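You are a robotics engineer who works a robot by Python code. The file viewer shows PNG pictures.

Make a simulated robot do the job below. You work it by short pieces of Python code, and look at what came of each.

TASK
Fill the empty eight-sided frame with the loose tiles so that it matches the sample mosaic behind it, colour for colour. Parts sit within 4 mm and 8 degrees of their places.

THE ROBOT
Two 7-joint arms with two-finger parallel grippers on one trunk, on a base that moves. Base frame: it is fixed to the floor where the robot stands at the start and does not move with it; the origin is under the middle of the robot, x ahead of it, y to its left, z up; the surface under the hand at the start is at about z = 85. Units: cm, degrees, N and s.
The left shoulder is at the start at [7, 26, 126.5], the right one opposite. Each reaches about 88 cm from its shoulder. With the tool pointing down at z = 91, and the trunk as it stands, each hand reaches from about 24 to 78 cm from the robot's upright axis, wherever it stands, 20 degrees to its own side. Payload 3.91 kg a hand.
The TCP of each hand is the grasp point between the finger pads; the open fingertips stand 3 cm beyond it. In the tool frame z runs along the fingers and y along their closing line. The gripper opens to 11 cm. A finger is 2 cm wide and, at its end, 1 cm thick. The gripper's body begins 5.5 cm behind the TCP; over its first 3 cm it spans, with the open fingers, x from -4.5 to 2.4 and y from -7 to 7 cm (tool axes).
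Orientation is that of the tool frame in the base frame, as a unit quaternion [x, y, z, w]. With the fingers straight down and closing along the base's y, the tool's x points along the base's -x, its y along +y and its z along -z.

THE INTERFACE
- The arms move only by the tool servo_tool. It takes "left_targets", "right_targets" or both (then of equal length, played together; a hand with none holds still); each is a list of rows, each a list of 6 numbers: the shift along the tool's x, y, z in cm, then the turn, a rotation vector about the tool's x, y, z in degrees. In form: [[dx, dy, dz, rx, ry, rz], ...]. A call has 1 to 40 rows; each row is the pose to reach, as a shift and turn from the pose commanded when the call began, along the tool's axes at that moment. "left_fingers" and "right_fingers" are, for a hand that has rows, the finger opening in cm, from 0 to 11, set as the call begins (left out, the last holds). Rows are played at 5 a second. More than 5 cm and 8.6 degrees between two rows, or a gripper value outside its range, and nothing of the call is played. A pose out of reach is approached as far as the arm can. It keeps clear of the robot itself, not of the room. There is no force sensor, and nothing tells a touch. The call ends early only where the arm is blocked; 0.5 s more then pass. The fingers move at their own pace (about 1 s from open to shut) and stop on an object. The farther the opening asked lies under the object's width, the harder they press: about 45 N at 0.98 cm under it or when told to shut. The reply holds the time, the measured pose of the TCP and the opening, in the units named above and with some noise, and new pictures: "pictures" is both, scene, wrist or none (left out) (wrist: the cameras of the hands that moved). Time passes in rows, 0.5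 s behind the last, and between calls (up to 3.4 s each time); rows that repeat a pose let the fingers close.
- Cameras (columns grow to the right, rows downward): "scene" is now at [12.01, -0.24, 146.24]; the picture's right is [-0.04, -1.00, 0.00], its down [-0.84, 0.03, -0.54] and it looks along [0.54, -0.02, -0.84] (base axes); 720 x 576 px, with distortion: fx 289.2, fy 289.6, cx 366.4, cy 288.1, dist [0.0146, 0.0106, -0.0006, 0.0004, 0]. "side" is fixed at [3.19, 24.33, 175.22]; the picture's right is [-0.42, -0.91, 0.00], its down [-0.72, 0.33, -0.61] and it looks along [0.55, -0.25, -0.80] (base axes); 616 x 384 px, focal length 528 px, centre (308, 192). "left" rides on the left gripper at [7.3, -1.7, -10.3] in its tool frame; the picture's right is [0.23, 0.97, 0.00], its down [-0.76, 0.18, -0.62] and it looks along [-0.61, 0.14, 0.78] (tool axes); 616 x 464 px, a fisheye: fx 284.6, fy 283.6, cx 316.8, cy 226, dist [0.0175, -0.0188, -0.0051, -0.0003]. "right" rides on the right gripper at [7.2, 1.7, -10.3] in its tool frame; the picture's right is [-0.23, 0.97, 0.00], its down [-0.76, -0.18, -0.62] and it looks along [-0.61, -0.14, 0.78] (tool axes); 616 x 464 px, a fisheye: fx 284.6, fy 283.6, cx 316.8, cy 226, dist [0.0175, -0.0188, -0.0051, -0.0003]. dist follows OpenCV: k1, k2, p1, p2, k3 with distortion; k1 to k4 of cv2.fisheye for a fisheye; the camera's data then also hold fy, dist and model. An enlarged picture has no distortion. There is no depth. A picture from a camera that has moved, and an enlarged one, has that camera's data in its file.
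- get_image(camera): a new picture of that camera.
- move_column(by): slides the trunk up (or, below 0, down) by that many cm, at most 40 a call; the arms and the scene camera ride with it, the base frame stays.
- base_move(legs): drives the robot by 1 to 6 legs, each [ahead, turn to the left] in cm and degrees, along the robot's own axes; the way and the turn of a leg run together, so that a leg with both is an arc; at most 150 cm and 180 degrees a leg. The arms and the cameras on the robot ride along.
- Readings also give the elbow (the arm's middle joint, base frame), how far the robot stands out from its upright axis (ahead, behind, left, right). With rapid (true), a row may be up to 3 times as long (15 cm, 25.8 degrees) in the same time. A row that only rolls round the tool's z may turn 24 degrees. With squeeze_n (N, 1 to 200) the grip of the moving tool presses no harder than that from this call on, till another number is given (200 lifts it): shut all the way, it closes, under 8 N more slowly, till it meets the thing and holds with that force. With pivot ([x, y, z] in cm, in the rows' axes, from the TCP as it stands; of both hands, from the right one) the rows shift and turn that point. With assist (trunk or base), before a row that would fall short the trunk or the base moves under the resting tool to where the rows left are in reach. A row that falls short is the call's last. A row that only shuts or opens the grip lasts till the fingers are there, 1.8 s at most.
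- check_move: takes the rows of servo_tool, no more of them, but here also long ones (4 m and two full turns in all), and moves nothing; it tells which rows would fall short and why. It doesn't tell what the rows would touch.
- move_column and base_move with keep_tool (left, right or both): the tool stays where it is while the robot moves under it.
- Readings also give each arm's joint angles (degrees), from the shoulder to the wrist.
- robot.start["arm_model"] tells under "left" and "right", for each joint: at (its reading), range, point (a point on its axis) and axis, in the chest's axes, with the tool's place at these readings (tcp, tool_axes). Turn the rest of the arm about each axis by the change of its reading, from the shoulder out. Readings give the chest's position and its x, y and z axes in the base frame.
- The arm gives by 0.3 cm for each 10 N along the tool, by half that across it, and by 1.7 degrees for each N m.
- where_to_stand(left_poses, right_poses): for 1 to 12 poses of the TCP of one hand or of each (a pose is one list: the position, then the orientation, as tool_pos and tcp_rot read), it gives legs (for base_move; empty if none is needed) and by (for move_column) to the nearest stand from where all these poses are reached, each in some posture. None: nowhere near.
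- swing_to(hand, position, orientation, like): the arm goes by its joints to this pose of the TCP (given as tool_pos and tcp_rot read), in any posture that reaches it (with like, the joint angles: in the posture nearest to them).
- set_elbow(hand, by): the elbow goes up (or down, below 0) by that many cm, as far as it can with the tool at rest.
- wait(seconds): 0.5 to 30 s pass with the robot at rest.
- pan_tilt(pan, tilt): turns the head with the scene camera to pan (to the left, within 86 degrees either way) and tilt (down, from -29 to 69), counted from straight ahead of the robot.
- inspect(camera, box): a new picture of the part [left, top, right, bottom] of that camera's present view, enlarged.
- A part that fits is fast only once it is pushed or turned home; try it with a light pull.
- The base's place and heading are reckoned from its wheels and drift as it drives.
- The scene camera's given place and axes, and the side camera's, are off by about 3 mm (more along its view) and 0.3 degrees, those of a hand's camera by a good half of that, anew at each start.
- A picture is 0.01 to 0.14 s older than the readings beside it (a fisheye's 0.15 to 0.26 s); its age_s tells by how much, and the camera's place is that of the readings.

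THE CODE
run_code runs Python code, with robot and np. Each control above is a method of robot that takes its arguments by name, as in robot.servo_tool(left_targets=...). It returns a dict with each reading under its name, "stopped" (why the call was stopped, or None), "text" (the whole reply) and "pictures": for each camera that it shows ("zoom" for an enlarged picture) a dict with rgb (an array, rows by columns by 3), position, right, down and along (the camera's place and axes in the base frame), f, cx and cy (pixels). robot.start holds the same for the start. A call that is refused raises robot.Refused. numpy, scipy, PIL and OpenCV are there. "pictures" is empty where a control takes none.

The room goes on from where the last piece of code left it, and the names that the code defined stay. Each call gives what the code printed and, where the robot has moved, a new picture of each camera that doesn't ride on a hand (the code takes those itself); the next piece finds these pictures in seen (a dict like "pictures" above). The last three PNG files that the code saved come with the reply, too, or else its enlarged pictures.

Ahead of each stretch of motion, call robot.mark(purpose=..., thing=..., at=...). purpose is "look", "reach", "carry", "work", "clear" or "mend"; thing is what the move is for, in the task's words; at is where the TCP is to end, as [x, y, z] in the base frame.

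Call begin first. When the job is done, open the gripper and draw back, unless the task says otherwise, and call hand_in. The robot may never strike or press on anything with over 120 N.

Request:
begin()

```text
The code runs in /workdir/runs/start0.
t: 0.0
left_tool_pos: [51.41, 28.57, 109.15]
left_tcp_rot: [0.0, 1.0, 0.001, 0.0]
left_opening: 11.0
left_joint angles: [111.4, 38.4, -105.6, 105.3, -83.6, 15.5, 155.5]
left_elbow: [36.74, 46.92, 137.35]
right_tool_pos: [58.24, -12.63, 114.29]
right_tcp_rot: [0.0, 1.0, 0.0, 0.0]
right_opening: 11.02
right_joint angles: [114.6, 11.0, -107.0, 77.9, -83.6, 26.1, 154.7]
right_elbow: [41.81, -30.24, 141.43]
trunk travel left (down, up): [-77.5, 16.5]
robot x, y, heading: [0.23, 0.14, 0.1]
stands out: [63.3, 28.4, 54.6, 37.9]
chest position: [-0.1, -0.01, 126.51]
chest axes: [[1.0, 0.0, -0.0002], [0.0, 1.0, -0.0001], [0.0002, 0.0001, 1.0]]
head pan, tilt: [-2.0, 57.1]
at 0 s; pictures: scene, side
```

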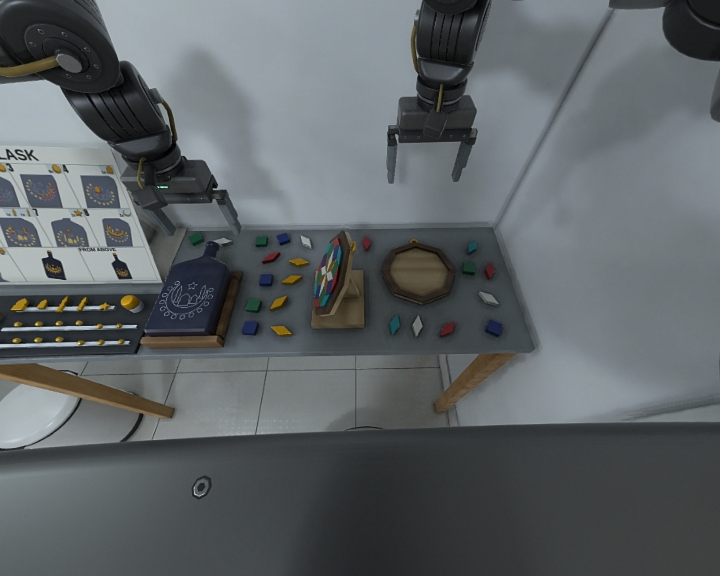

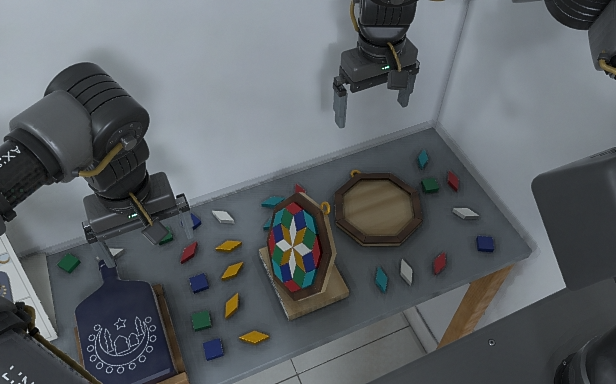

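```python
import numpy as np, cv2
from PIL import Image
print(robot.start.keys())
for k,v in robot.start.items():
    if k not in('pictures','text'): print(k, v)
for k,v in robot.start['pictures'].items():
    print(k,{a:b for a,b in v.items() if a!='rgb'})
z1=robot.inspect(camera='side',box=[240,170,360,330])
z2=robot.inspect(camera='scene',box=[290,215,390,340])
z3=robot.inspect(camera='scene',box=[370,220,530,350])
for z in (z1,z2,z3):
    print({a:(b if a!='rgb' else b.shape) for a,b in z['pictures']['zoom'].items()})
```

```text
dict_keys(['stopped', 'text', 't', 'left_tool_pos', 'left_tcp_rot', 'left_opening', 'left_joint angles', 'left_elbow', 'right_tool_pos', 'right_tcp_rot', 'right_opening', 'right_joint angles', 'right_elbow', 'trunk travel left (down, up)', 'robot x, y, heading', 'stands out', 'chest position', 'chest axes', 'head pan, tilt', 'pictures', 'arm_model'])
stopped None
t 0.0
left_tool_pos [51.41, 28.57, 109.15]
left_tcp_rot [0.0, 1.0, 0.001, 0.0]
left_opening 11.0
left_joint angles [111.4, 38.4, -105.6, 105.3, -83.6, 15.5, 155.5]
left_elbow [36.74, 46.92, 137.35]
right_tool_pos [58.24, -12.63, 114.29]
right_tcp_rot [0.0, 1.0, 0.0, 0.0]
right_opening 11.02
right_joint angles [114.6, 11.0, -107.0, 77.9, -83.6, 26.1, 154.7]
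right_elbow [41.81, -30.24, 141.43]
trunk travel left (down, up) [-77.5, 16.5]
robot x, y, heading [0.23, 0.14, 0.1]
stands out [63.3, 28.4, 54.6, 37.9]
chest position [-0.1, -0.01, 126.51]
chest axes [[1.0, 0.0, -0.0002], [0.0, 1.0, -0.0001], [0.0002, 0.0001, 1.0]]
head pan, tilt [-2.0, 57.1]
arm_model {'left': {'at': [111.36, 38.38, -105.59, 105.32, -83.65, 15.53, 155.54], 'range': [[-66.0, 170.0], [-23.0, 147.0], [-147.0, 147.0], [2.0, 144.0], [-84.0, 84.0], [-115.0, 115.0], [-172.0, 172.0]], 'point': [[6.97, 18.77, 0.01], [6.97, 26.0, 0.01], [15.26, 33.05, 3.25], [36.63, 47.15, 10.72], [49.53, 27.68, 9.07], [51.41, 28.54, 1.6], [51.41, 28.54, -3.9]], 'axis': [[0.0, -1.0, -0.0001], [-0.3644, -0.0001, 0.9312], [-0.73, -0.6208, -0.2857], [0.1956, 0.2108, -0.9578], [-0.8771, -0.3992, -0.267], [-0.4143, 0.9101, 0.0002], [0.0008, 0.0001, 1.0]], 'slides': [False, False, False, False, False, False, False], 'tcp': [51.4, 28.54, -17.4], 'tool_axes': [[-1.0, -0.0002, 0.0008], [-0.0002, 1.0, -0.0001], [-0.0008, -0.0001, -1.0]]}, 'right': {'at': [114.58, 10.96, -107.0, 77.86, -83.65, 26.06, 154.74], 'range': [[-66.0, 170.0], [-23.0, 147.0], [-147.0, 147.0], [2.0, 144.0], [-84.0, 84.0], [-115.0, 115.0], [-172.0, 172.0]], 'point': [[6.97, -18.79, 0.01], [6.97, -26.03, 0.01], [17.11, -28.19, 4.64], [41.64, -30.31, 14.88], [55.03, -11.13, 13.92], [58.11, -12.59, 6.95], [58.11, -12.59, 1.45]], 'axis': [[0.0, -1.0, -0.0001], [0.4162, 0.0001, -0.9093], [0.8927, -0.1902, 0.4085], [-0.3474, 0.287, 0.8927], [0.8124, -0.3833, 0.4394], [0.427, 0.9043, -0.0006], [-0.0002, -0.0006, -1.0]], 'slides': [False, False, False, False, False, False, False], 'tcp': [58.11, -12.6, -12.05], 'tool_axes': [[-1.0, 0.0003, 0.0002], [0.0003, 1.0, -0.0006], [-0.0002, -0.0006, -1.0]]}}
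scene {'position': array([ 12.01,  -0.24, 146.24]), 'right': array([-3.530e-02, -9.994e-01,  1.000e-04]), 'down': array([-0.8391,  0.0296, -0.5432]), 'along': array([ 0.5429, -0.0193, -0.8396]), 'f': 289.2, 'cx': 366.4, 'cy': 288.1, 'fy': 289.6, 'dist': array([ 0.0146,  0.0106, -0.0006,  0.0004,  0.    ]), 'model': 'radial', 'age_s': 0.031}
right {'position': array([ 50.86, -10.76, 124.84]), 'right': array([ 0.2283,  0.9736, -0.001 ]), 'down': array([ 0.7613, -0.1778,  0.6237]), 'along': array([ 0.607 , -0.1431, -0.7817]), 'f': 284.6, 'cx': 316.8, 'cy': 226.0, 'fy': 283.6, 'dist': array([ 0.0175, -0.0188, -0.0051, -0.0003]), 'model': 'fisheye', 'age_s': 0.203}
left {'position': array([ 44.11,  26.88, 119.36]), 'right': array([-2.295e-01,  9.733e-01,  1.000e-04]), 'down': array([0.7622, 0.1796, 0.6219]), 'along': array([ 0.6053,  0.1428, -0.783 ]), 'f': 284.6, 'cx': 316.8, 'cy': 226.0, 'fy': 283.6, 'dist': array([ 0.0175, -0.0188, -0.0051, -0.0003]), 'model': 'fisheye', 'age_s': 0.2}
side {'position': array([  3.19,  24.33, 175.22]), 'right': array([-0.4156, -0.9096,  0.    ]), 'down': array([-0.7241,  0.3308, -0.6052]), 'along': array([ 0.5504, -0.2515, -0.7961]), 'f': 527.5, 'cx': 308.0, 'cy': 192.0, 'age_s': 0.111}
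{'position': array([  3.19,  24.33, 175.22]), 'right': array([-0.4156, -0.9096,  0.    ]), 'down': array([-0.7241,  0.3308, -0.6052]), 'along': array([ 0.5504, -0.2515, -0.7961]), 'f': 1266.0, 'cx': 327.2, 'cy': 52.8, 'age_s': 0.111, 'rgb': (384, 616, 3)}
{'position': array([ 12.01,  -0.24, 146.24]), 'right': array([-3.530e-02, -9.994e-01,  1.000e-04]), 'down': array([-0.8391,  0.0296, -0.5432]), 'along': array([ 0.5429, -0.0193, -0.8396]), 'f': 1341.2, 'cx': 482.1, 'cy': 338.0, 'age_s': 0.031, 'rgb': (579, 720, 3)}
{'position': array([ 12.01,  -0.24, 146.24]), 'right': array([-3.530e-02, -9.994e-01,  1.000e-04]), 'down': array([-0.8391,  0.0296, -0.5432]), 'along': array([ 0.5429, -0.0193, -0.8396]), 'f': 1289.8, 'cx': -10.5, 'cy': 302.9, 'age_s': 0.031, 'rgb': (579, 720, 3)}
at 0 s; pictures: 002_zoom.png, 003_zoom.png, 004_zoom.png
```

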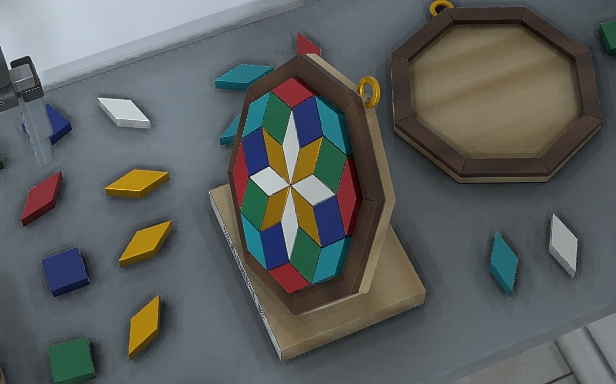

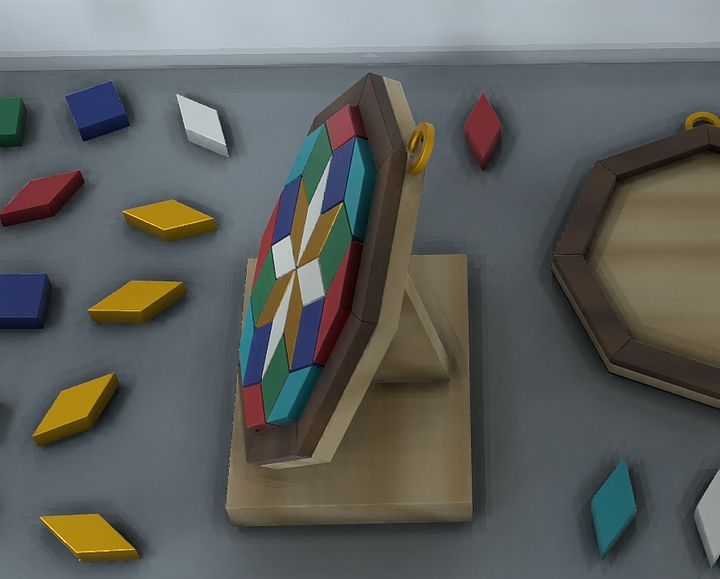

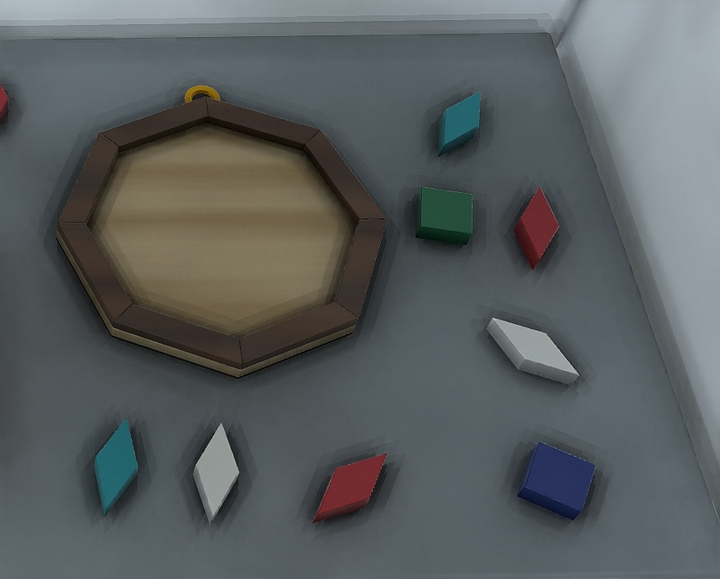

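```python
z1=robot.inspect(camera='side',box=[255,190,345,305])
z2=robot.inspect(camera='scene',box=[170,220,330,350])
z3=robot.inspect(camera='side',box=[160,170,330,280])
```

```text
at 0 s; pictures: 005_zoom.png, 006_zoom.png, 007_zoom.png
```

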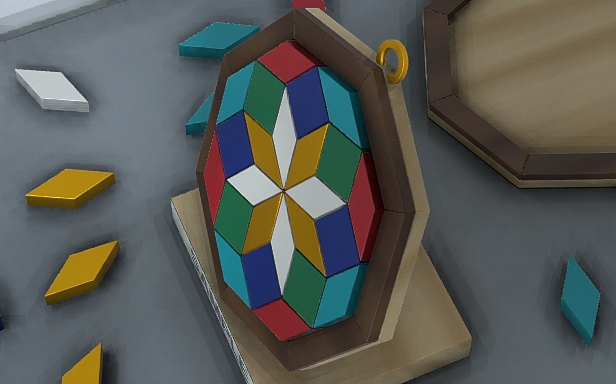

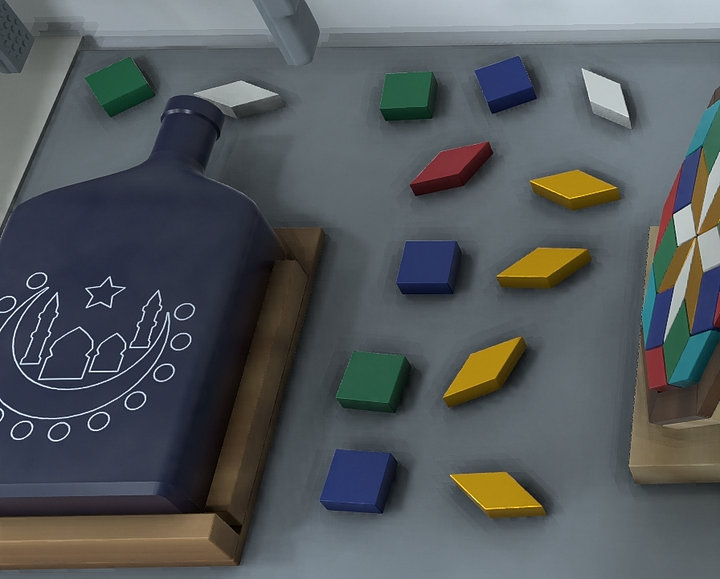

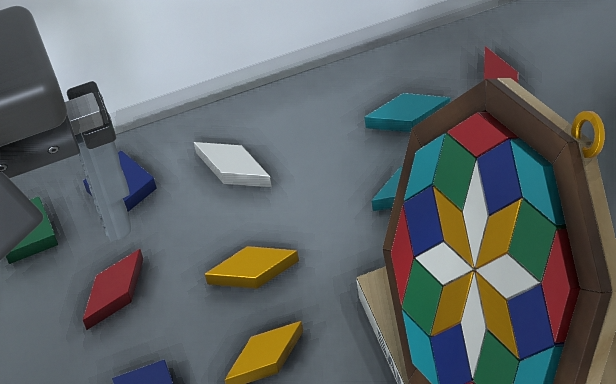

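```python
for k in ('left','right'):
    Image.fromarray(robot.start['pictures'][k]['rgb']).save(f'start_{k}.png')
import os; print(os.getcwd(), os.listdir('.'))
```

```text
/workdir/runs/start0 ['now.json', '.link', '.new', '.mark', '.shown', 'start_right.png', 'printed.txt', 'start_left.png', 'pics']
at 0 s; pictures: start_left.png, start_right.png
```

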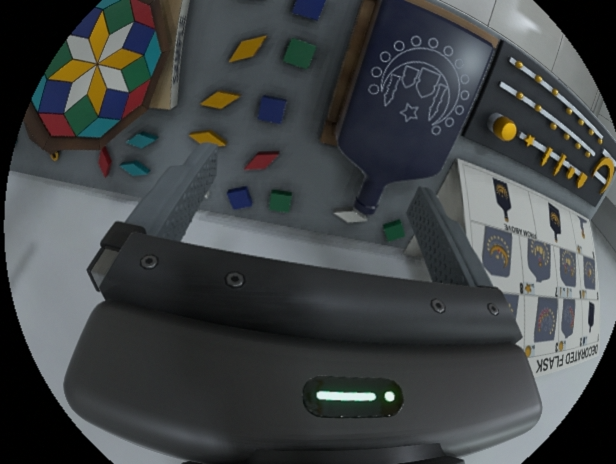

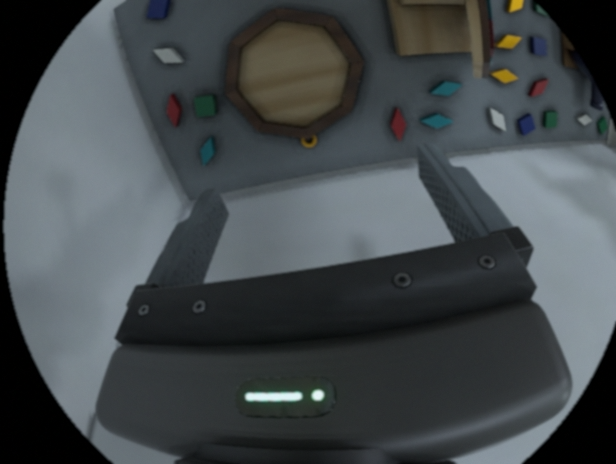

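```python
import numpy as np, cv2
from scipy.spatial.transform import Rotation as Rot
def proj(cam,P):
    P=np.asarray(P,float); d=P-np.asarray(cam['position'])
    x=d@np.asarray(cam['right']); y=d@np.asarray(cam['down']); z=d@np.asarray(cam['along'])
    fx=cam['f']; fy=cam.get('fy',fx); m=cam.get('model')
    if m=='fisheye':
        r=np.hypot(x,y); th=np.arctan2(r,z); k=cam['dist']
        td=th*(1+k[0]*th**2+k[1]*th**4+k[2]*th**6+k[3]*th**8)
        s=td/np.maximum(r,1e-9); u=x*s; v=y*s
    else:
        zz=np.where(z>1e-3,z,1e-3); u=x/zz; v=y/zz
        if m=='radial':
            k1,k2,p1,p2,k3=cam['dist']; r2=u*u+v*v; c=1+k1*r2+k2*r2**2+k3*r2**3
            u,v=u*c+2*p1*u*v+p2*(r2+2*u*u), v*c+p1*(r2+2*v*v)+2*p2*u*v
    return np.stack([fx*u+cam['cx'],fy*v+cam['cy']],-1)
def ray(cam,uv):
    uv=np.asarray(uv,float); fx=cam['f']; fy=cam.get('fy',fx); m=cam.get('model')
    u=(uv[...,0]-cam['cx'])/fx; v=(uv[...,1]-cam['cy'])/fy
    if m=='fisheye':
        td=np.hypot(u,v); th=td.copy(); k=cam['dist']
        for _ in range(20): th=td/(1+k[0]*th**2+k[1]*th**4+k[2]*th**6+k[3]*th**8)
        s=np.sin(th)/np.maximum(td,1e-9); x=u*s;y=v*s;z=np.cos(th)
    else:
        x,y=u.copy(),v.copy()
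        if m=='radial':
            k1,k2,p1,p2,k3=cam['dist']
            for _ in range(20):
                r2=x*x+y*y; c=1+k1*r2+k2*r2**2+k3*r2**3
                x,y=(u-2*p1*x*y-p2*(r2+2*x*x))/c,(v-p1*(r2+2*y*y)-2*p2*x*y)/c
        z=np.ones_like(x)
    d=x[...,None]*np.asarray(cam['right'])+y[...,None]*np.asarray(cam['down'])+z[...,None]*np.asarray(cam['along'])
    return d/np.linalg.norm(d,axis=-1,keepdims=True)
def onz(cam,uv,z):
    d=ray(cam,uv); p=np.asarray(cam['position']); t=(z-p[2])/d[...,2]
    return p+d*t[...,None]
def tri(obs):
    A=np.zeros((3,3));b=np.zeros(3)
    for cam,uv in obs:
        d=ray(cam,np.array(uv,float)); M=np.eye(3)-np.outer(d,d); A+=M; b+=M@cam['position']
    P=np.linalg.solve(A,b)
    return P,[float(np.linalg.norm(proj(c,P)-uv)) for c,uv in obs]
def ortho(cam,z,x0,x1,y0,y1,s=20,grid=5):
    # up = +x, left = +y
    xs=x1-(np.arange(int((x1-x0)*s))+.5)/s; ys=y1-(np.arange(int((y1-y0)*s))+.5)/s
    X,Y=np.meshgrid(xs,ys,indexing='ij'); uv=proj(cam,np.stack([X,Y,np.full_like(X,z)],-1)).astype(np.float32)
    im=cv2.remap(cam['rgb'],uv[...,0],uv[...,1],cv2.INTER_CUBIC)
    if grid:
        for x in np.arange(np.ceil(x0/grid)*grid,x1,grid):
            r=int((x1-x)*s); cv2.line(im,(0,r),(8,r),(255,255,0),1); cv2.putText(im,'%g'%x,(10,r+4),0,.4,(255,255,0),1)
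            for y in np.arange(np.ceil(y0/grid)*grid,y1,grid):
                cv2.circle(im,(int((y1-y)*s),r),1,(255,255,0),-1)
        for y in np.arange(np.ceil(y0/grid)*grid,y1,grid):
            c=int((y1-y)*s); cv2.line(im,(c,0),(c,8),(255,255,0),1); cv2.putText(im,'%g'%y,(c-8,20),0,.4,(255,255,0),1)
    return im
def save(im,n): Image.fromarray(im).save(n+'.png')
S0=robot.start['pictures']
save(ortho(S0['scene'],86,30,72,-40,45,14),'o_scene')
save(ortho(S0['side'],86,30,72,-40,45,14),'o_side')
save(ortho(S0['right'],86,30,72,-40,45,14),'o_right')
```

```text
at 0 s; pictures: o_scene.png, o_side.png, o_right.png
```

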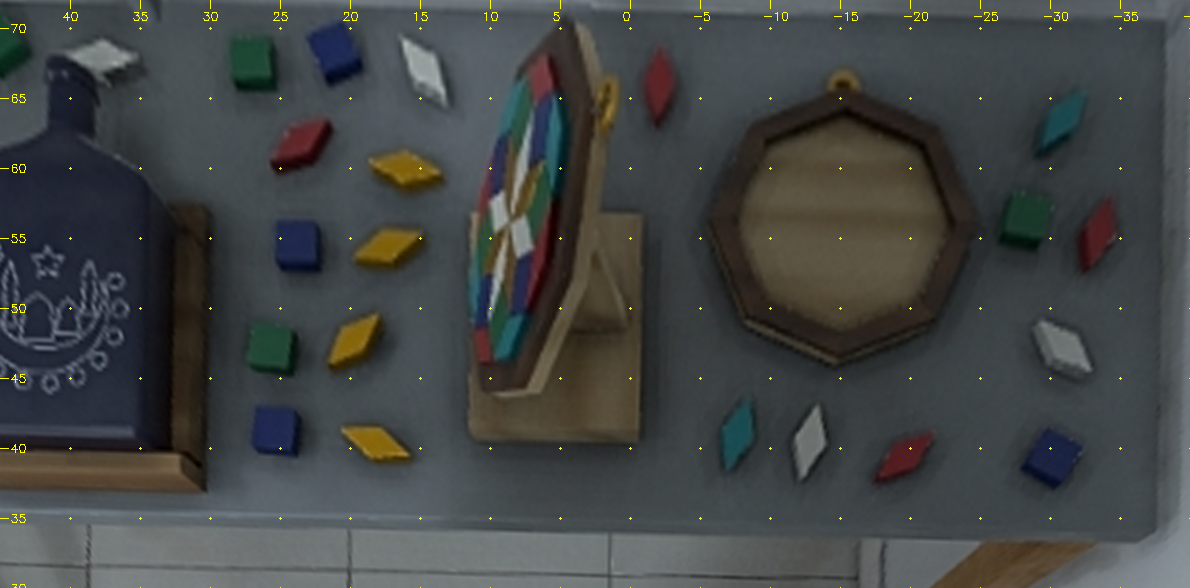

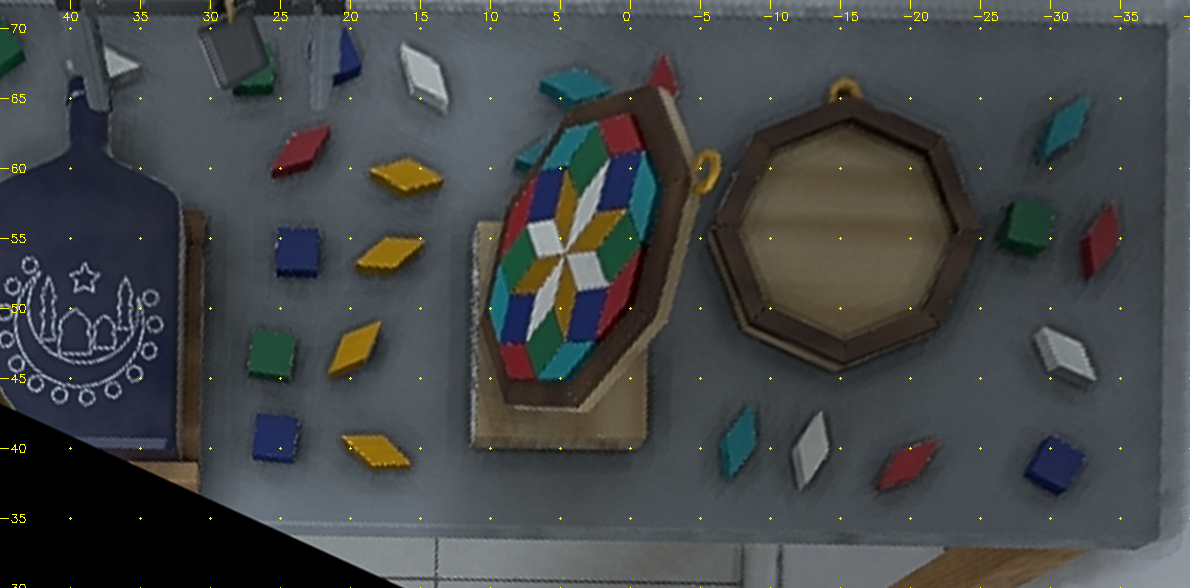

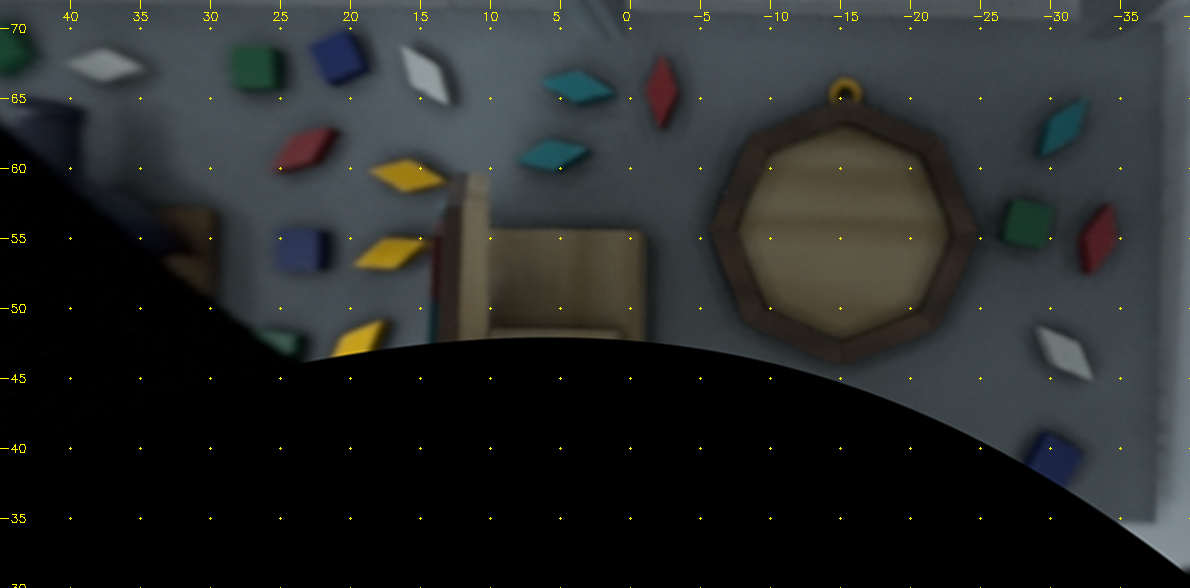

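```python
def zoom(cam,box):
    return robot.inspect(camera=cam,box=[int(b) for b in box])['pictures']['zoom']
zl=zoom('left',[10,0,190,180])
zs=zoom('side',[325,165,430,250])
zc=zoom('scene',[375,232,465,310])
for z in (zl,zs,zc): print({a:(b if a!='rgb' else b.shape) for a,b in z.items()})
```

```text
{'position': array([ 44.11,  26.88, 119.36]), 'right': array([-2.295e-01,  9.733e-01,  1.000e-04]), 'down': array([0.7622, 0.1796, 0.6219]), 'along': array([ 0.6053,  0.1428, -0.783 ]), 'f': 312.8, 'cx': 670.6, 'cy': 670.6, 'age_s': 0.2, 'rgb': (616, 616, 3)}
{'position': array([  3.19,  24.33, 175.22]), 'right': array([-0.4156, -0.9096,  0.    ]), 'down': array([-0.7241,  0.3308, -0.6052]), 'along': array([ 0.5504, -0.2515, -0.7961]), 'f': 2383.1, 'cx': -6.0, 'cy': 122.0, 'age_s': 0.111, 'rgb': (384, 616, 3)}
{'position': array([ 12.01,  -0.24, 146.24]), 'right': array([-3.530e-02, -9.994e-01,  1.000e-04]), 'down': array([-0.8391,  0.0296, -0.5432]), 'along': array([ 0.5429, -0.0193, -0.8396]), 'f': 2150.6, 'cx': -37.9, 'cy': 415.9, 'age_s': 0.031, 'rgb': (579, 720, 3)}
at 0 s; pictures: 008_zoom.png, 009_zoom.png, 010_zoom.png
```

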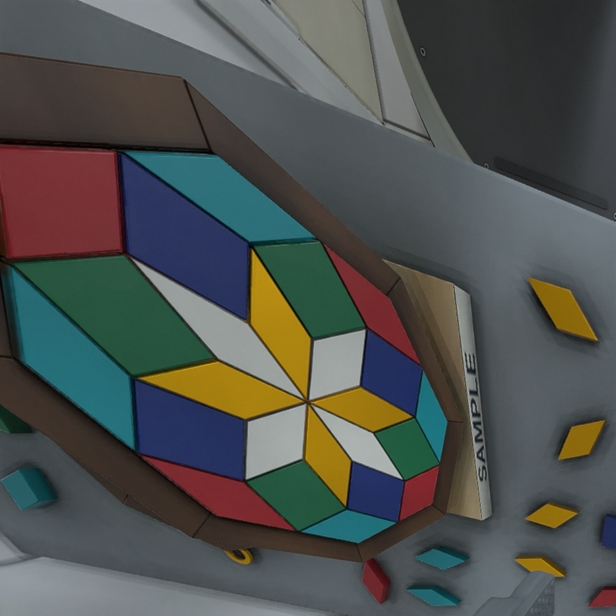

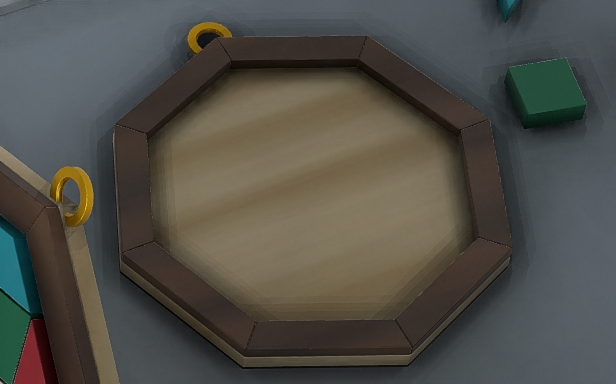

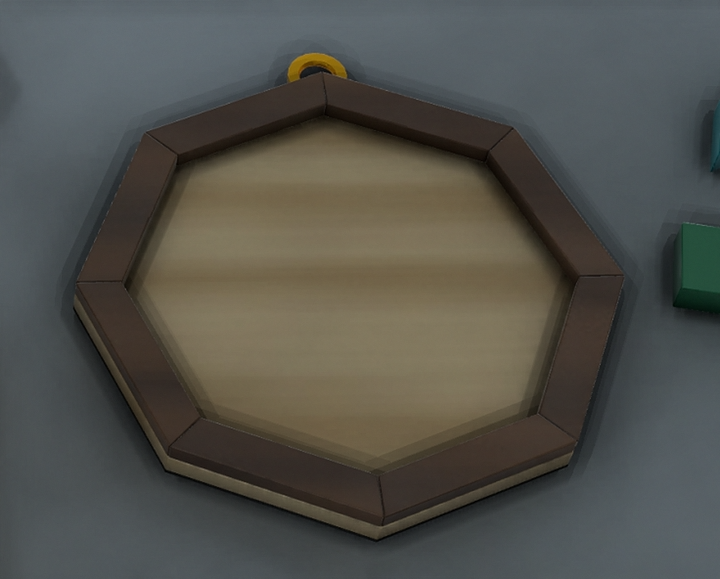

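```python
def zoom_at(camname,cam,P,w,h=None):
    uv=proj(cam,np.array(P,float)); h=h or w
    return zoom(camname,[uv[0]-w/2,uv[1]-h/2,uv[0]+w/2,uv[1]+h/2])
za=zoom_at('side',S0['side'],[44,22,86],80,50)
zb=zoom_at('left',S0['left'],[50.5,22,86],90,90)
zc2=zoom('left',[40,10,150,120])
for z in (za,zb,zc2): print({a:(b if a!='rgb' else b.shape) for a,b in z.items()})
```

```text
{'position': array([  3.19,  24.33, 175.22]), 'right': array([-0.4156, -0.9096,  0.    ]), 'down': array([-0.7241,  0.3308, -0.6052]), 'along': array([ 0.5504, -0.2515, -0.7961]), 'f': 4051.3, 'cx': 953.1, 'cy': -821.8, 'age_s': 0.111, 'rgb': (384, 616, 3)}
{'position': array([ 44.11,  26.88, 119.36]), 'right': array([-2.295e-01,  9.733e-01,  1.000e-04]), 'down': array([0.7622, 0.1796, 0.6219]), 'along': array([ 0.6053,  0.1428, -0.783 ]), 'f': 1313.1, 'cx': 618.9, 'cy': 1108.6, 'age_s': 0.2, 'rgb': (616, 616, 3)}
{'position': array([ 44.11,  26.88, 119.36]), 'right': array([-2.295e-01,  9.733e-01,  1.000e-04]), 'down': array([0.7622, 0.1796, 0.6219]), 'along': array([ 0.6053,  0.1428, -0.783 ]), 'f': 362.8, 'cx': 777.8, 'cy': 777.8, 'age_s': 0.2, 'rgb': (616, 616, 3)}
at 0 s; pictures: 011_zoom.png, 012_zoom.png, 013_zoom.png
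```

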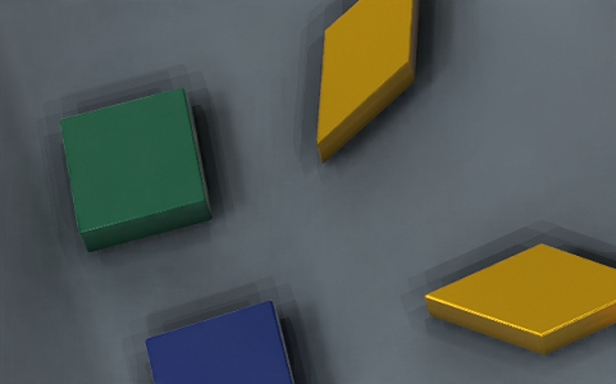

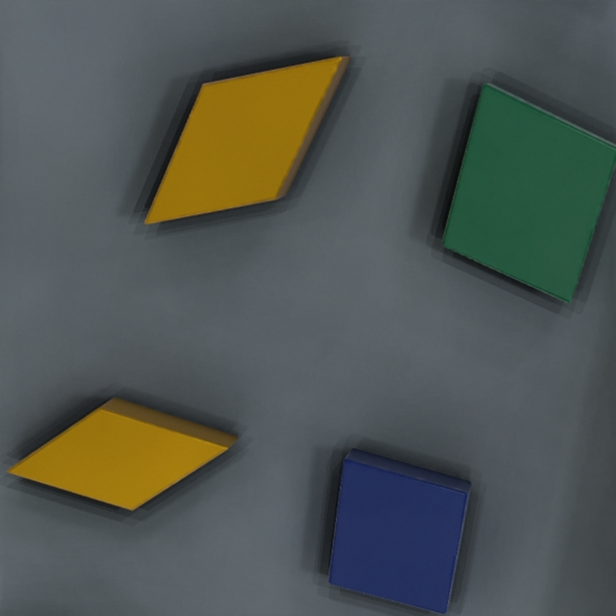

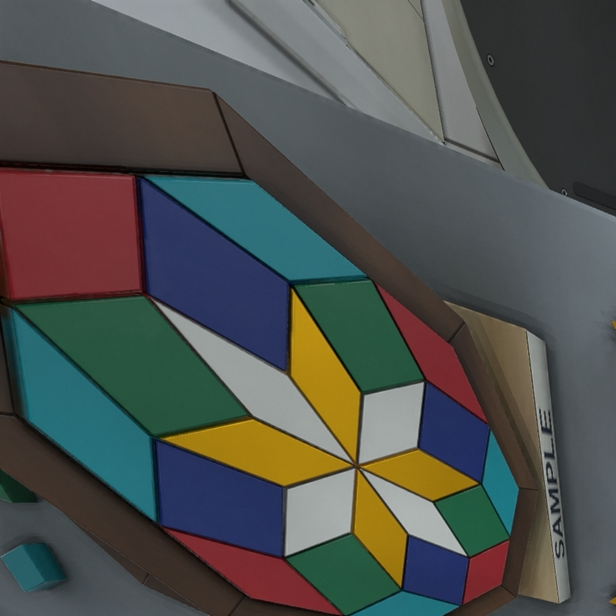

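```python
zw1=zoom('scene',[440,0,680,260])
zw2=zoom('side',[380,0,560,170])
zw3=zoom('scene',[400,290,640,480])
```

```text
at 0 s; pictures: 014_zoom.png, 015_zoom.png, 016_zoom.png
```

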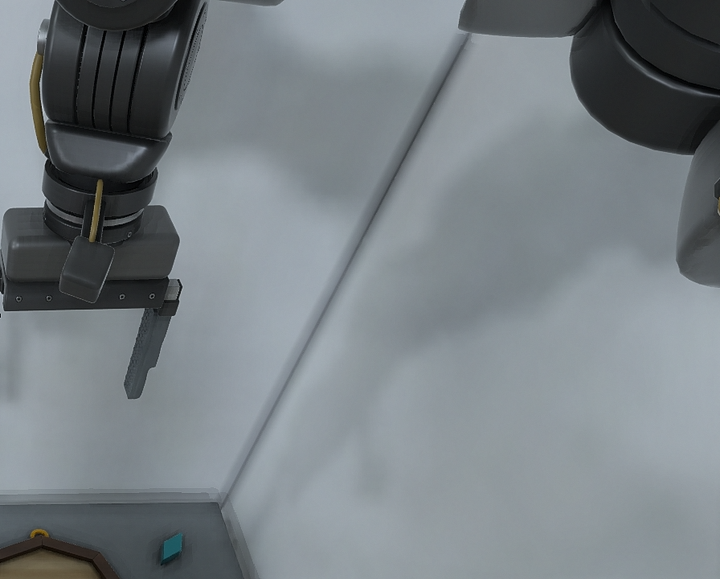

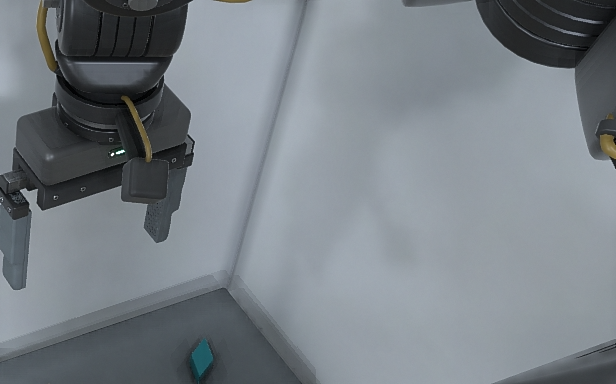

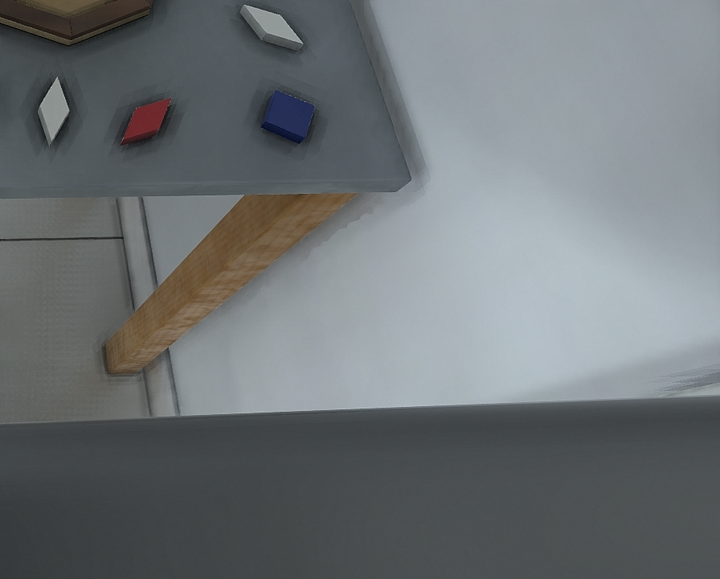

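```python
def az_line(cam,uv):
    d=ray(cam,np.array(uv,float)); return cam['position'][:2], d[:2]/np.linalg.norm(d[:2])
def isect(l1,l2):
    t=np.linalg.solve(np.c_[l1[1],-l2[1]],l2[0]-l1[0]); return l1[0]+t[0]*l1[1]
for a in [(226,497),(468,36),(350,265)]:
    for b in [(231,280),(305,5),(268,150)]:
        print(isect(az_line(zw1,a),az_line(zw2,b)).round(1),end=' ')
    print()
print('table corner',tri([(zw1,(220,503)),(zw2,(226,288))]))
print('table front corner',onz(zw3,np.array([411,180.]),85))
print('floor edge of baseboard',onz(zw3,np.array([[118,200],[124,238],[150,415.]]),0))
for zb_ in (6,8,10): print('top',zb_,onz(zw3,np.array([[141,200],[178,413.]]),zb_))
print('leg foot',onz(zw3,np.array([[108,373],[140,371.]]),0))
save(S0['right']['rgb'],'r')
zr=zoom('right',[90,0,330,260])
```

```text
[ 69.7 -38.7] [ 70.1 -38.9] [ 69.  -38.3] 
[ 70.5 -39.5] [ 70.9 -39.7] [ 69.8 -39. ] 
[ 70.9 -39.9] [ 71.3 -40.1] [ 70.2 -39.4] 
table corner (array([ 69.43045336, -38.11317073,  86.70020396]), [0.6301996729696882, 0.7224962201203657])
table front corner [ 34.30709385 -38.21688568  85.        ]
floor edge of baseboard [[ 63.47924638 -39.69966982   0.        ]
 [ 56.91954959 -39.58336123   0.        ]
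 [ 30.04025487 -38.81427171   0.        ]]
top 6 [[ 61.23479824 -41.84277617   6.        ]
 [ 29.41932963 -41.31657784   6.        ]]
top 8 [[ 60.53279028 -41.2494679    8.        ]
 [ 29.17105054 -40.73077382   8.        ]]
top 10 [[ 59.83078232 -40.65615963  10.        ]
 [ 28.92277146 -40.1449698   10.        ]]
leg foot [[ 36.12094761 -33.47522715   0.        ]
 [ 36.23307804 -38.44666609   0.        ]]
at 0 s; pictures: r.png
```

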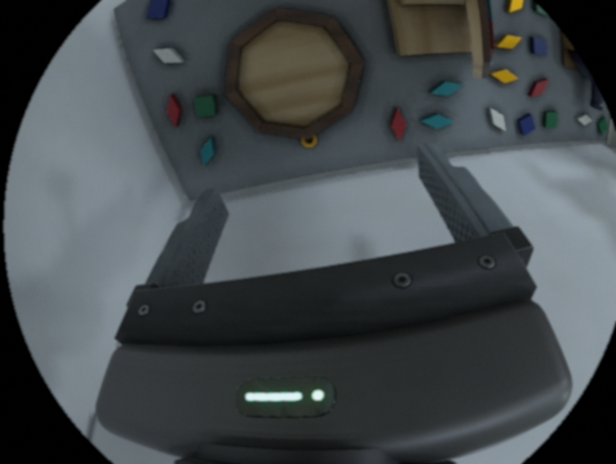

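```python
T0={'G1':(68.3,44.3,30),'W1':(67.5,37.6,90),'G2':(67.3,26.9,0),'B1':(68.0,21.0,20),'W2':(66.6,14.6,35),'R1':(61.5,23.5,-49),
'Y1':(59.5,16,82),'B2':(54.2,23.7,0),'Y2':(54,17.2,-70),'G3':(47,25.6,-4),'Y3':(47.3,19.6,-43),'B3':(41,25.3,-3),'Y4':(40,18.1,65),
'T1':(65.8,3.8,85),'T2':(61,5.4,-82),'R2':(65.5,-2.3,0),'T3':(40.6,-7.8,-15),'W3':(40.1,-12.9,-15),'R3':(39,-19.8,-50),'B4':(39,-30.3,-30),
'W4':(46.8,-31,46),'R4':(55,-33.5,-20),'G4':(56,-28.4,-8),'T4':(63,-31,-38)}
vis={'scene':[k for k in T0 if k not in('T1','T2','W1')],
     'side':[k for k in T0 if k not in('T1','T2','W1','G2','B1','R2')],
     'left':['G1','G2','B1','R1','B2','Y2','G3','Y3','T1','T2','R2','Y4','B3'],
     'right':['T4','R4','G4','W4','B4','R2','T1','T2','W2','B1','G2','R1','Y1','B2','W1']}
VZ=[]
for cn,ks in vis.items():
    for k in ks:
        P=np.array([T0[k][0],T0[k][1],85.5]); cam=S0[cn]
        pts=proj(cam,P+np.array([[a,b,0] for a in(-3.6,3.6) for b in(-3.6,3.6)]))
        lo=pts.min(0);hi=pts.max(0); H,W=cam['rgb'].shape[:2]
        box=[max(lo[0],0),max(lo[1],0),min(hi[0],W),min(hi[1],H)]
        try:
            z=zoom(cn,box); z['cam']=cn; z['tile']=k; VZ.append(z)
        except Exception as e: print(cn,k,box,e)
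print(len(VZ))
def shape(kind,s):
    if kind=='sq': return np.array([[1,1],[-1,1],[-1,-1],[1,-1]])*s/2
    a=s*np.cos(np.pi/8); b=s*np.sin(np.pi/8); return np.array([[a,0],[0,b],[-a,0],[0,-b]])
def kind(k): return 'sq' if k[0] in 'GB' else 'rh'
def R2(a): a=np.radians(a); return np.array([[np.cos(a),-np.sin(a)],[np.sin(a),np.cos(a)]])
def poly(kd,p,s=3.0): return shape(kd,s)@R2(p[2]).T+np.array(p[:2])
def prism(kd,p,s,z0,z1):
    q=poly(kd,p,s); return np.r_[np.c_[q,np.full(4,z1)],np.c_[q,np.full(4,z0)]]
def draw_prism(im,cam,V,col=(255,0,255)):
    uv=proj(cam,V)
    for a,b in [(0,1),(1,2),(2,3),(3,0),(4,5),(5,6),(6,7),(7,4),(0,4),(1,5),(2,6),(3,7)]:
        cv2.line(im,tuple((uv[a]*16).astype(int)),tuple((uv[b]*16).astype(int)),col,1,cv2.LINE_AA,4)
def sheet(ims,n=10,w=150):
    ims=[cv2.resize(i,(w,w),interpolation=cv2.INTER_AREA) for i in ims]
    while len(ims)%n: ims.append(np.zeros_like(ims[0]))
    return np.vstack([np.hstack(ims[i:i+n]) for i in range(0,len(ims),n)])
def crop_on(im,cam,P,r=3.6):
    pts=proj(cam,np.array(P)+np.array([[a,b,0] for a in(-r,r) for b in(-r,r)])); c=pts.mean(0); h=int(np.abs(pts-c).max())
    return cv2.getRectSubPix(im,(2*h,2*h),tuple(map(float,c)))
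ims=[]
for z in VZ:
    im=z['rgb'].copy(); k=z['tile']; draw_prism(im,z,prism(kind(k),T0[k],3.0,85,86)); c=crop_on(im,z,[*T0[k][:2],85.5],3.2)
    c=cv2.resize(c,(150,150),interpolation=cv2.INTER_AREA); cv2.putText(c,z['cam'][:2]+k,(2,12),0,.45,(255,255,0),1); ims.append(c)
save(sheet(ims),'sheet')
```

```text
67
at 0 s; pictures: sheet.png
```

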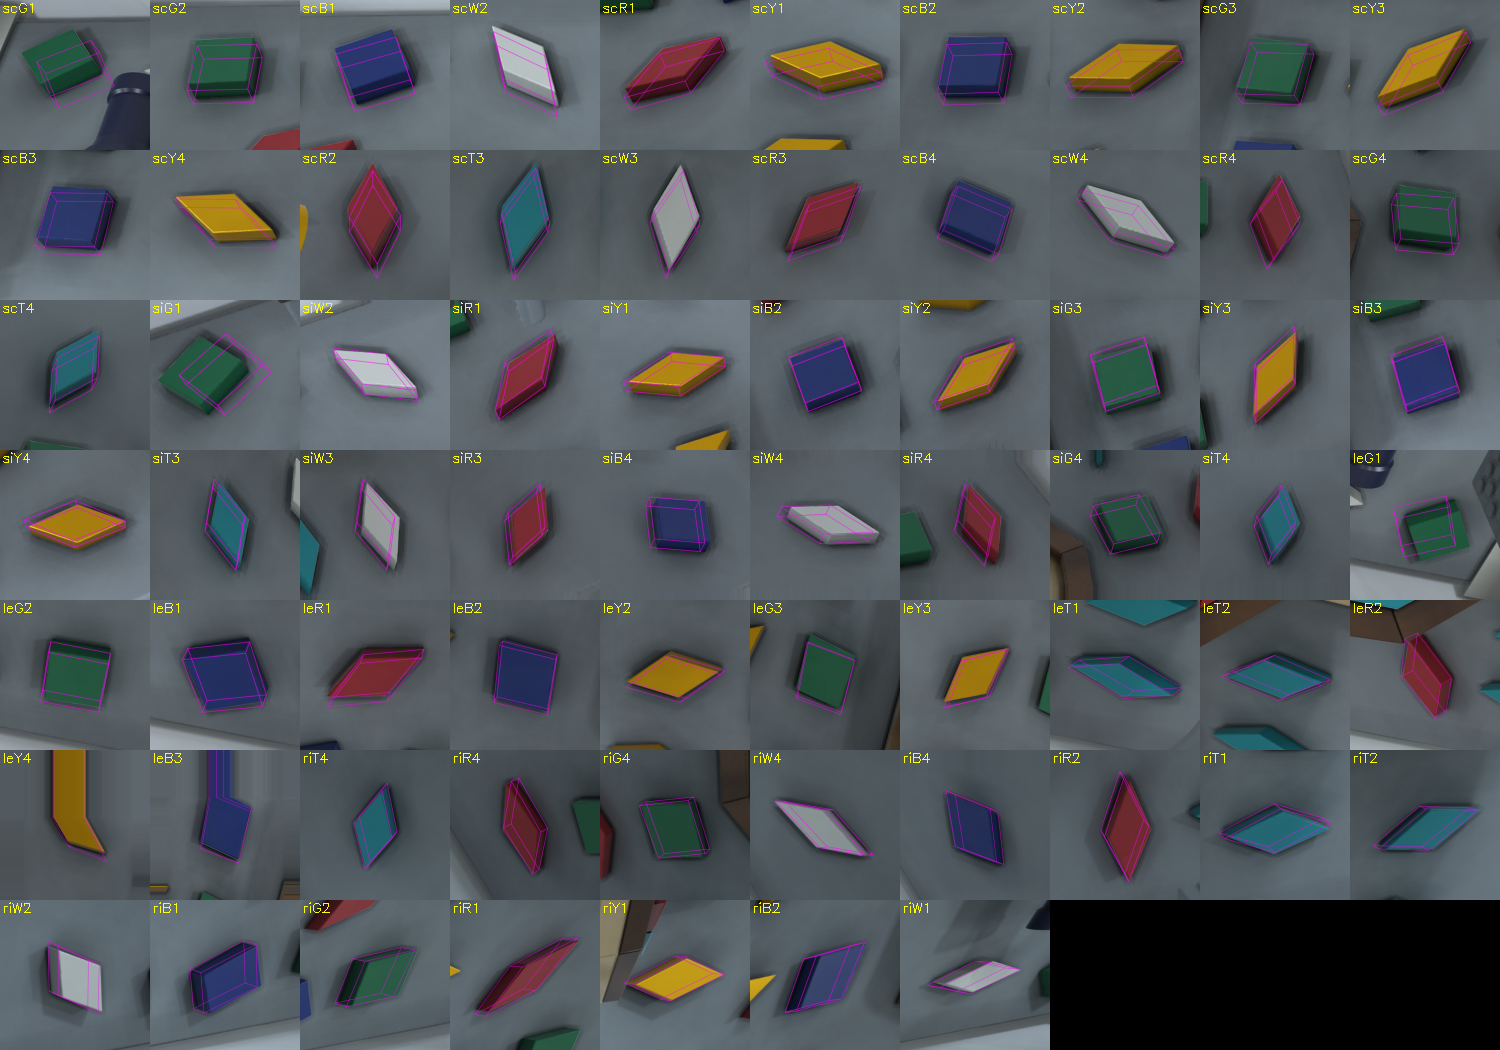

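```python
from scipy.optimize import least_squares
from scipy.spatial import ConvexHull
from scipy import ndimage as ndi
def score(rgb,c):
    f=cv2.GaussianBlur(rgb.astype(np.float32),(0,0),0.7); r,g,b=f[...,0],f[...,1],f[...,2]; S=r+g+b+20
    if c=='G': return (g-0.5*(r+b))/S,0.075
    if c=='B': return (b-0.5*(r+g))/S,0.125
    if c=='R': return (r-g)/S,0.11
    if c=='Y': return (0.5*(r+g)-b)/S,0.14
    if c=='T': return (0.5*(g+b)-r)/S,0.125
    if c=='W': return (r+g+b)/3,None
def contour_of(z,k,P,thr=None):
    sc,t=score(z['rgb'],k[0]); uv=proj(z,np.array(P)); u,v=int(uv[0]),int(uv[1])
    if t is None:
        ring=proj(z,np.array(P)+np.array([[3.3*np.cos(a),3.3*np.sin(a),-.5] for a in np.linspace(0,6.28,40)])).astype(int)
        ring=ring[(ring[:,0]>=0)&(ring[:,1]>=0)&(ring[:,0]<sc.shape[1])&(ring[:,1]<sc.shape[0])]
        t=np.median(sc[ring[:,1],ring[:,0]])*1.0+4
        m=ndi.binary_opening(sc>t,iterations=2)
    else: m=sc>(thr or t)
    lab,n=ndi.label(m); l=lab[v,u]
    if l==0: return None
    m=ndi.binary_fill_holes(lab==l)
    big=cv2.resize(cv2.GaussianBlur(m.astype(np.float32),(0,0),0.8),None,fx=3,fy=3,interpolation=cv2.INTER_LINEAR)>0.5
    cs,_=cv2.findContours(big.astype(np.uint8),cv2.RETR_EXTERNAL,cv2.CHAIN_APPROX_NONE); c=max(cs,key=len)[:,0,:].astype(float)
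    c=(c+0.5)/3-0.5; H,W=m.shape; c=c[(c[:,0]>2)&(c[:,1]>2)&(c[:,0]<W-3)&(c[:,1]<H-3)]
    return c[np.linspace(0,len(c)-1,80).astype(int)]
def hull_res(uv,pts):
    h=ConvexHull(uv); return (pts@h.equations[:,:2].T+h.equations[:,2]).max(1)
T0['G1']=(68.5,45.1,30)
for z in VZ: z['c']=contour_of(z,z['tile'],[*T0[z['tile']][:2],85.9])
OBS=[z for z in VZ if z['c'] is not None and (z['cam'],z['tile']) not in [('left','Y4'),('left','B3'),('right','Y1')]]
def adj(cam,d):
    c=dict(cam); R=Rot.from_rotvec(np.radians(d[3:6])); c['position']=cam['position']+d[:3]
    for a in('right','down','along'): c[a]=R.apply(cam[a])
    return c
names=list(T0); cams=['scene','side','left','right']
def unpack(x): return x[:4],{c:x[4+6*i:10+6*i] for i,c in enumerate(cams)},{k:x[28+3*i:31+3*i] for i,k in enumerate(names)}
def res(x,split=False):
    g,cd,tp=unpack(x); out=[]
    for z in OBS:
        k=z['tile']; c=adj(z,cd[z['cam']]); V=prism(kind(k),tp[k],g[0] if kind(k)=='sq' else g[1],g[2],g[2]+g[3])
        dist=(V[0]-c['position'])@c['along']
        out.append(hull_res(proj(c,V),z['c'])*dist/z['f']/0.03*0.3)
    if split: return out
    for c in cams:
        sp,sr=(0.3,0.3) if c in('scene','side') else (0.17,0.17)
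        out.append(cd[c]/np.array([sp]*3+[sr]*3)*0.5)
    return np.concatenate(out)
x0=np.r_[3,3,85,1,np.zeros(24),np.concatenate([T0[k] for k in names])]
from scipy.sparse import lil_matrix
sp=lil_matrix((80*len(OBS)+24,len(x0)))
for i,z in enumerate(OBS):
    r=slice(80*i,80*i+80); sp[r,0:4]=1; j=cams.index(z['cam']); sp[r,4+6*j:10+6*j]=1; j=names.index(z['tile']); sp[r,28+3*j:31+3*j]=1
for j in range(24): sp[80*len(OBS)+j,4+j]=1
sol=least_squares(res,x0,jac_sparsity=sp,loss='soft_l1',f_scale=0.5,x_scale='jac',max_nfev=60)
g,cd,TP=unpack(sol.x); print(g.round(3)); 
for c in cams: print(c,cd[c].round(2))
for k in names: print(k,TP[k].round(2))
ims=[]
for z,r in zip(OBS,res(sol.x,True)):
    im=z['rgb'].copy(); k=z['tile']; c=adj(z,cd[z['cam']]); draw_prism(im,c,prism(kind(k),TP[k],g[0] if kind(k)=='sq' else g[1],g[2],g[2]+g[3]))
    for p in z['c']: cv2.circle(im,tuple(p.round().astype(int)),1,(0,255,255),-1)
    c=cv2.resize(crop_on(im,z,[*TP[k][:2],85.5],2.8),(150,150),interpolation=cv2.INTER_AREA); cv2.putText(c,z['cam'][:2]+k+' %.2f'%np.sqrt((r**2).mean()),(2,12),0,.45,(255,255,0),1); ims.append(c)
save(sheet(ims),'sheet')
```

```text
[  0.997   0.984 111.096   0.384]
scene [ 20.99   4.01 -14.04   0.06   0.26   0.07]
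side [ 26.97 -12.06 -33.23  -0.05   0.09   0.05]
left [ -0.07 -13.73   3.55   0.02  -0.3   -0.08]
right [-4.460e+00  1.094e+01 -6.000e-02  1.000e-02  1.400e-01  4.000e-02]
G1 [52.49 19.44 36.21]
W1 [ 51.91  17.5  126.66]
G2 [52.   13.17  2.56]
B1 [52.26 11.13 23.71]
W2 [51.8   8.93 38.24]
R1 [ 49.98  11.96 -53.36]
Y1 [49.33  9.37 82.39]
B2 [47.51 12.05 -1.61]
Y2 [ 47.43   9.79 -71.42]
G3 [44.98 12.69 -8.21]
Y3 [ 45.13  10.65 -44.82]
B3 [42.96 12.59 -6.11]
Y4 [42.62 10.09 68.45]
T1 [51.52  5.2  81.54]
T2 [ 49.85   5.83 -80.17]
R2 [51.42  3.14 -2.19]
T3 [ 42.85   1.21 -16.14]
W3 [ 42.68  -0.57 -11.66]
R3 [ 42.31  -2.89 -52.16]
B4 [ 42.32  -6.55 -29.46]
W4 [44.99 -6.82 45.21]
R4 [ 47.79  -7.64 -15.03]
G4 [ 48.16  -5.87 -12.92]
T4 [ 50.54  -6.73 -37.55]
at 0 s; pictures: sheet.png
```

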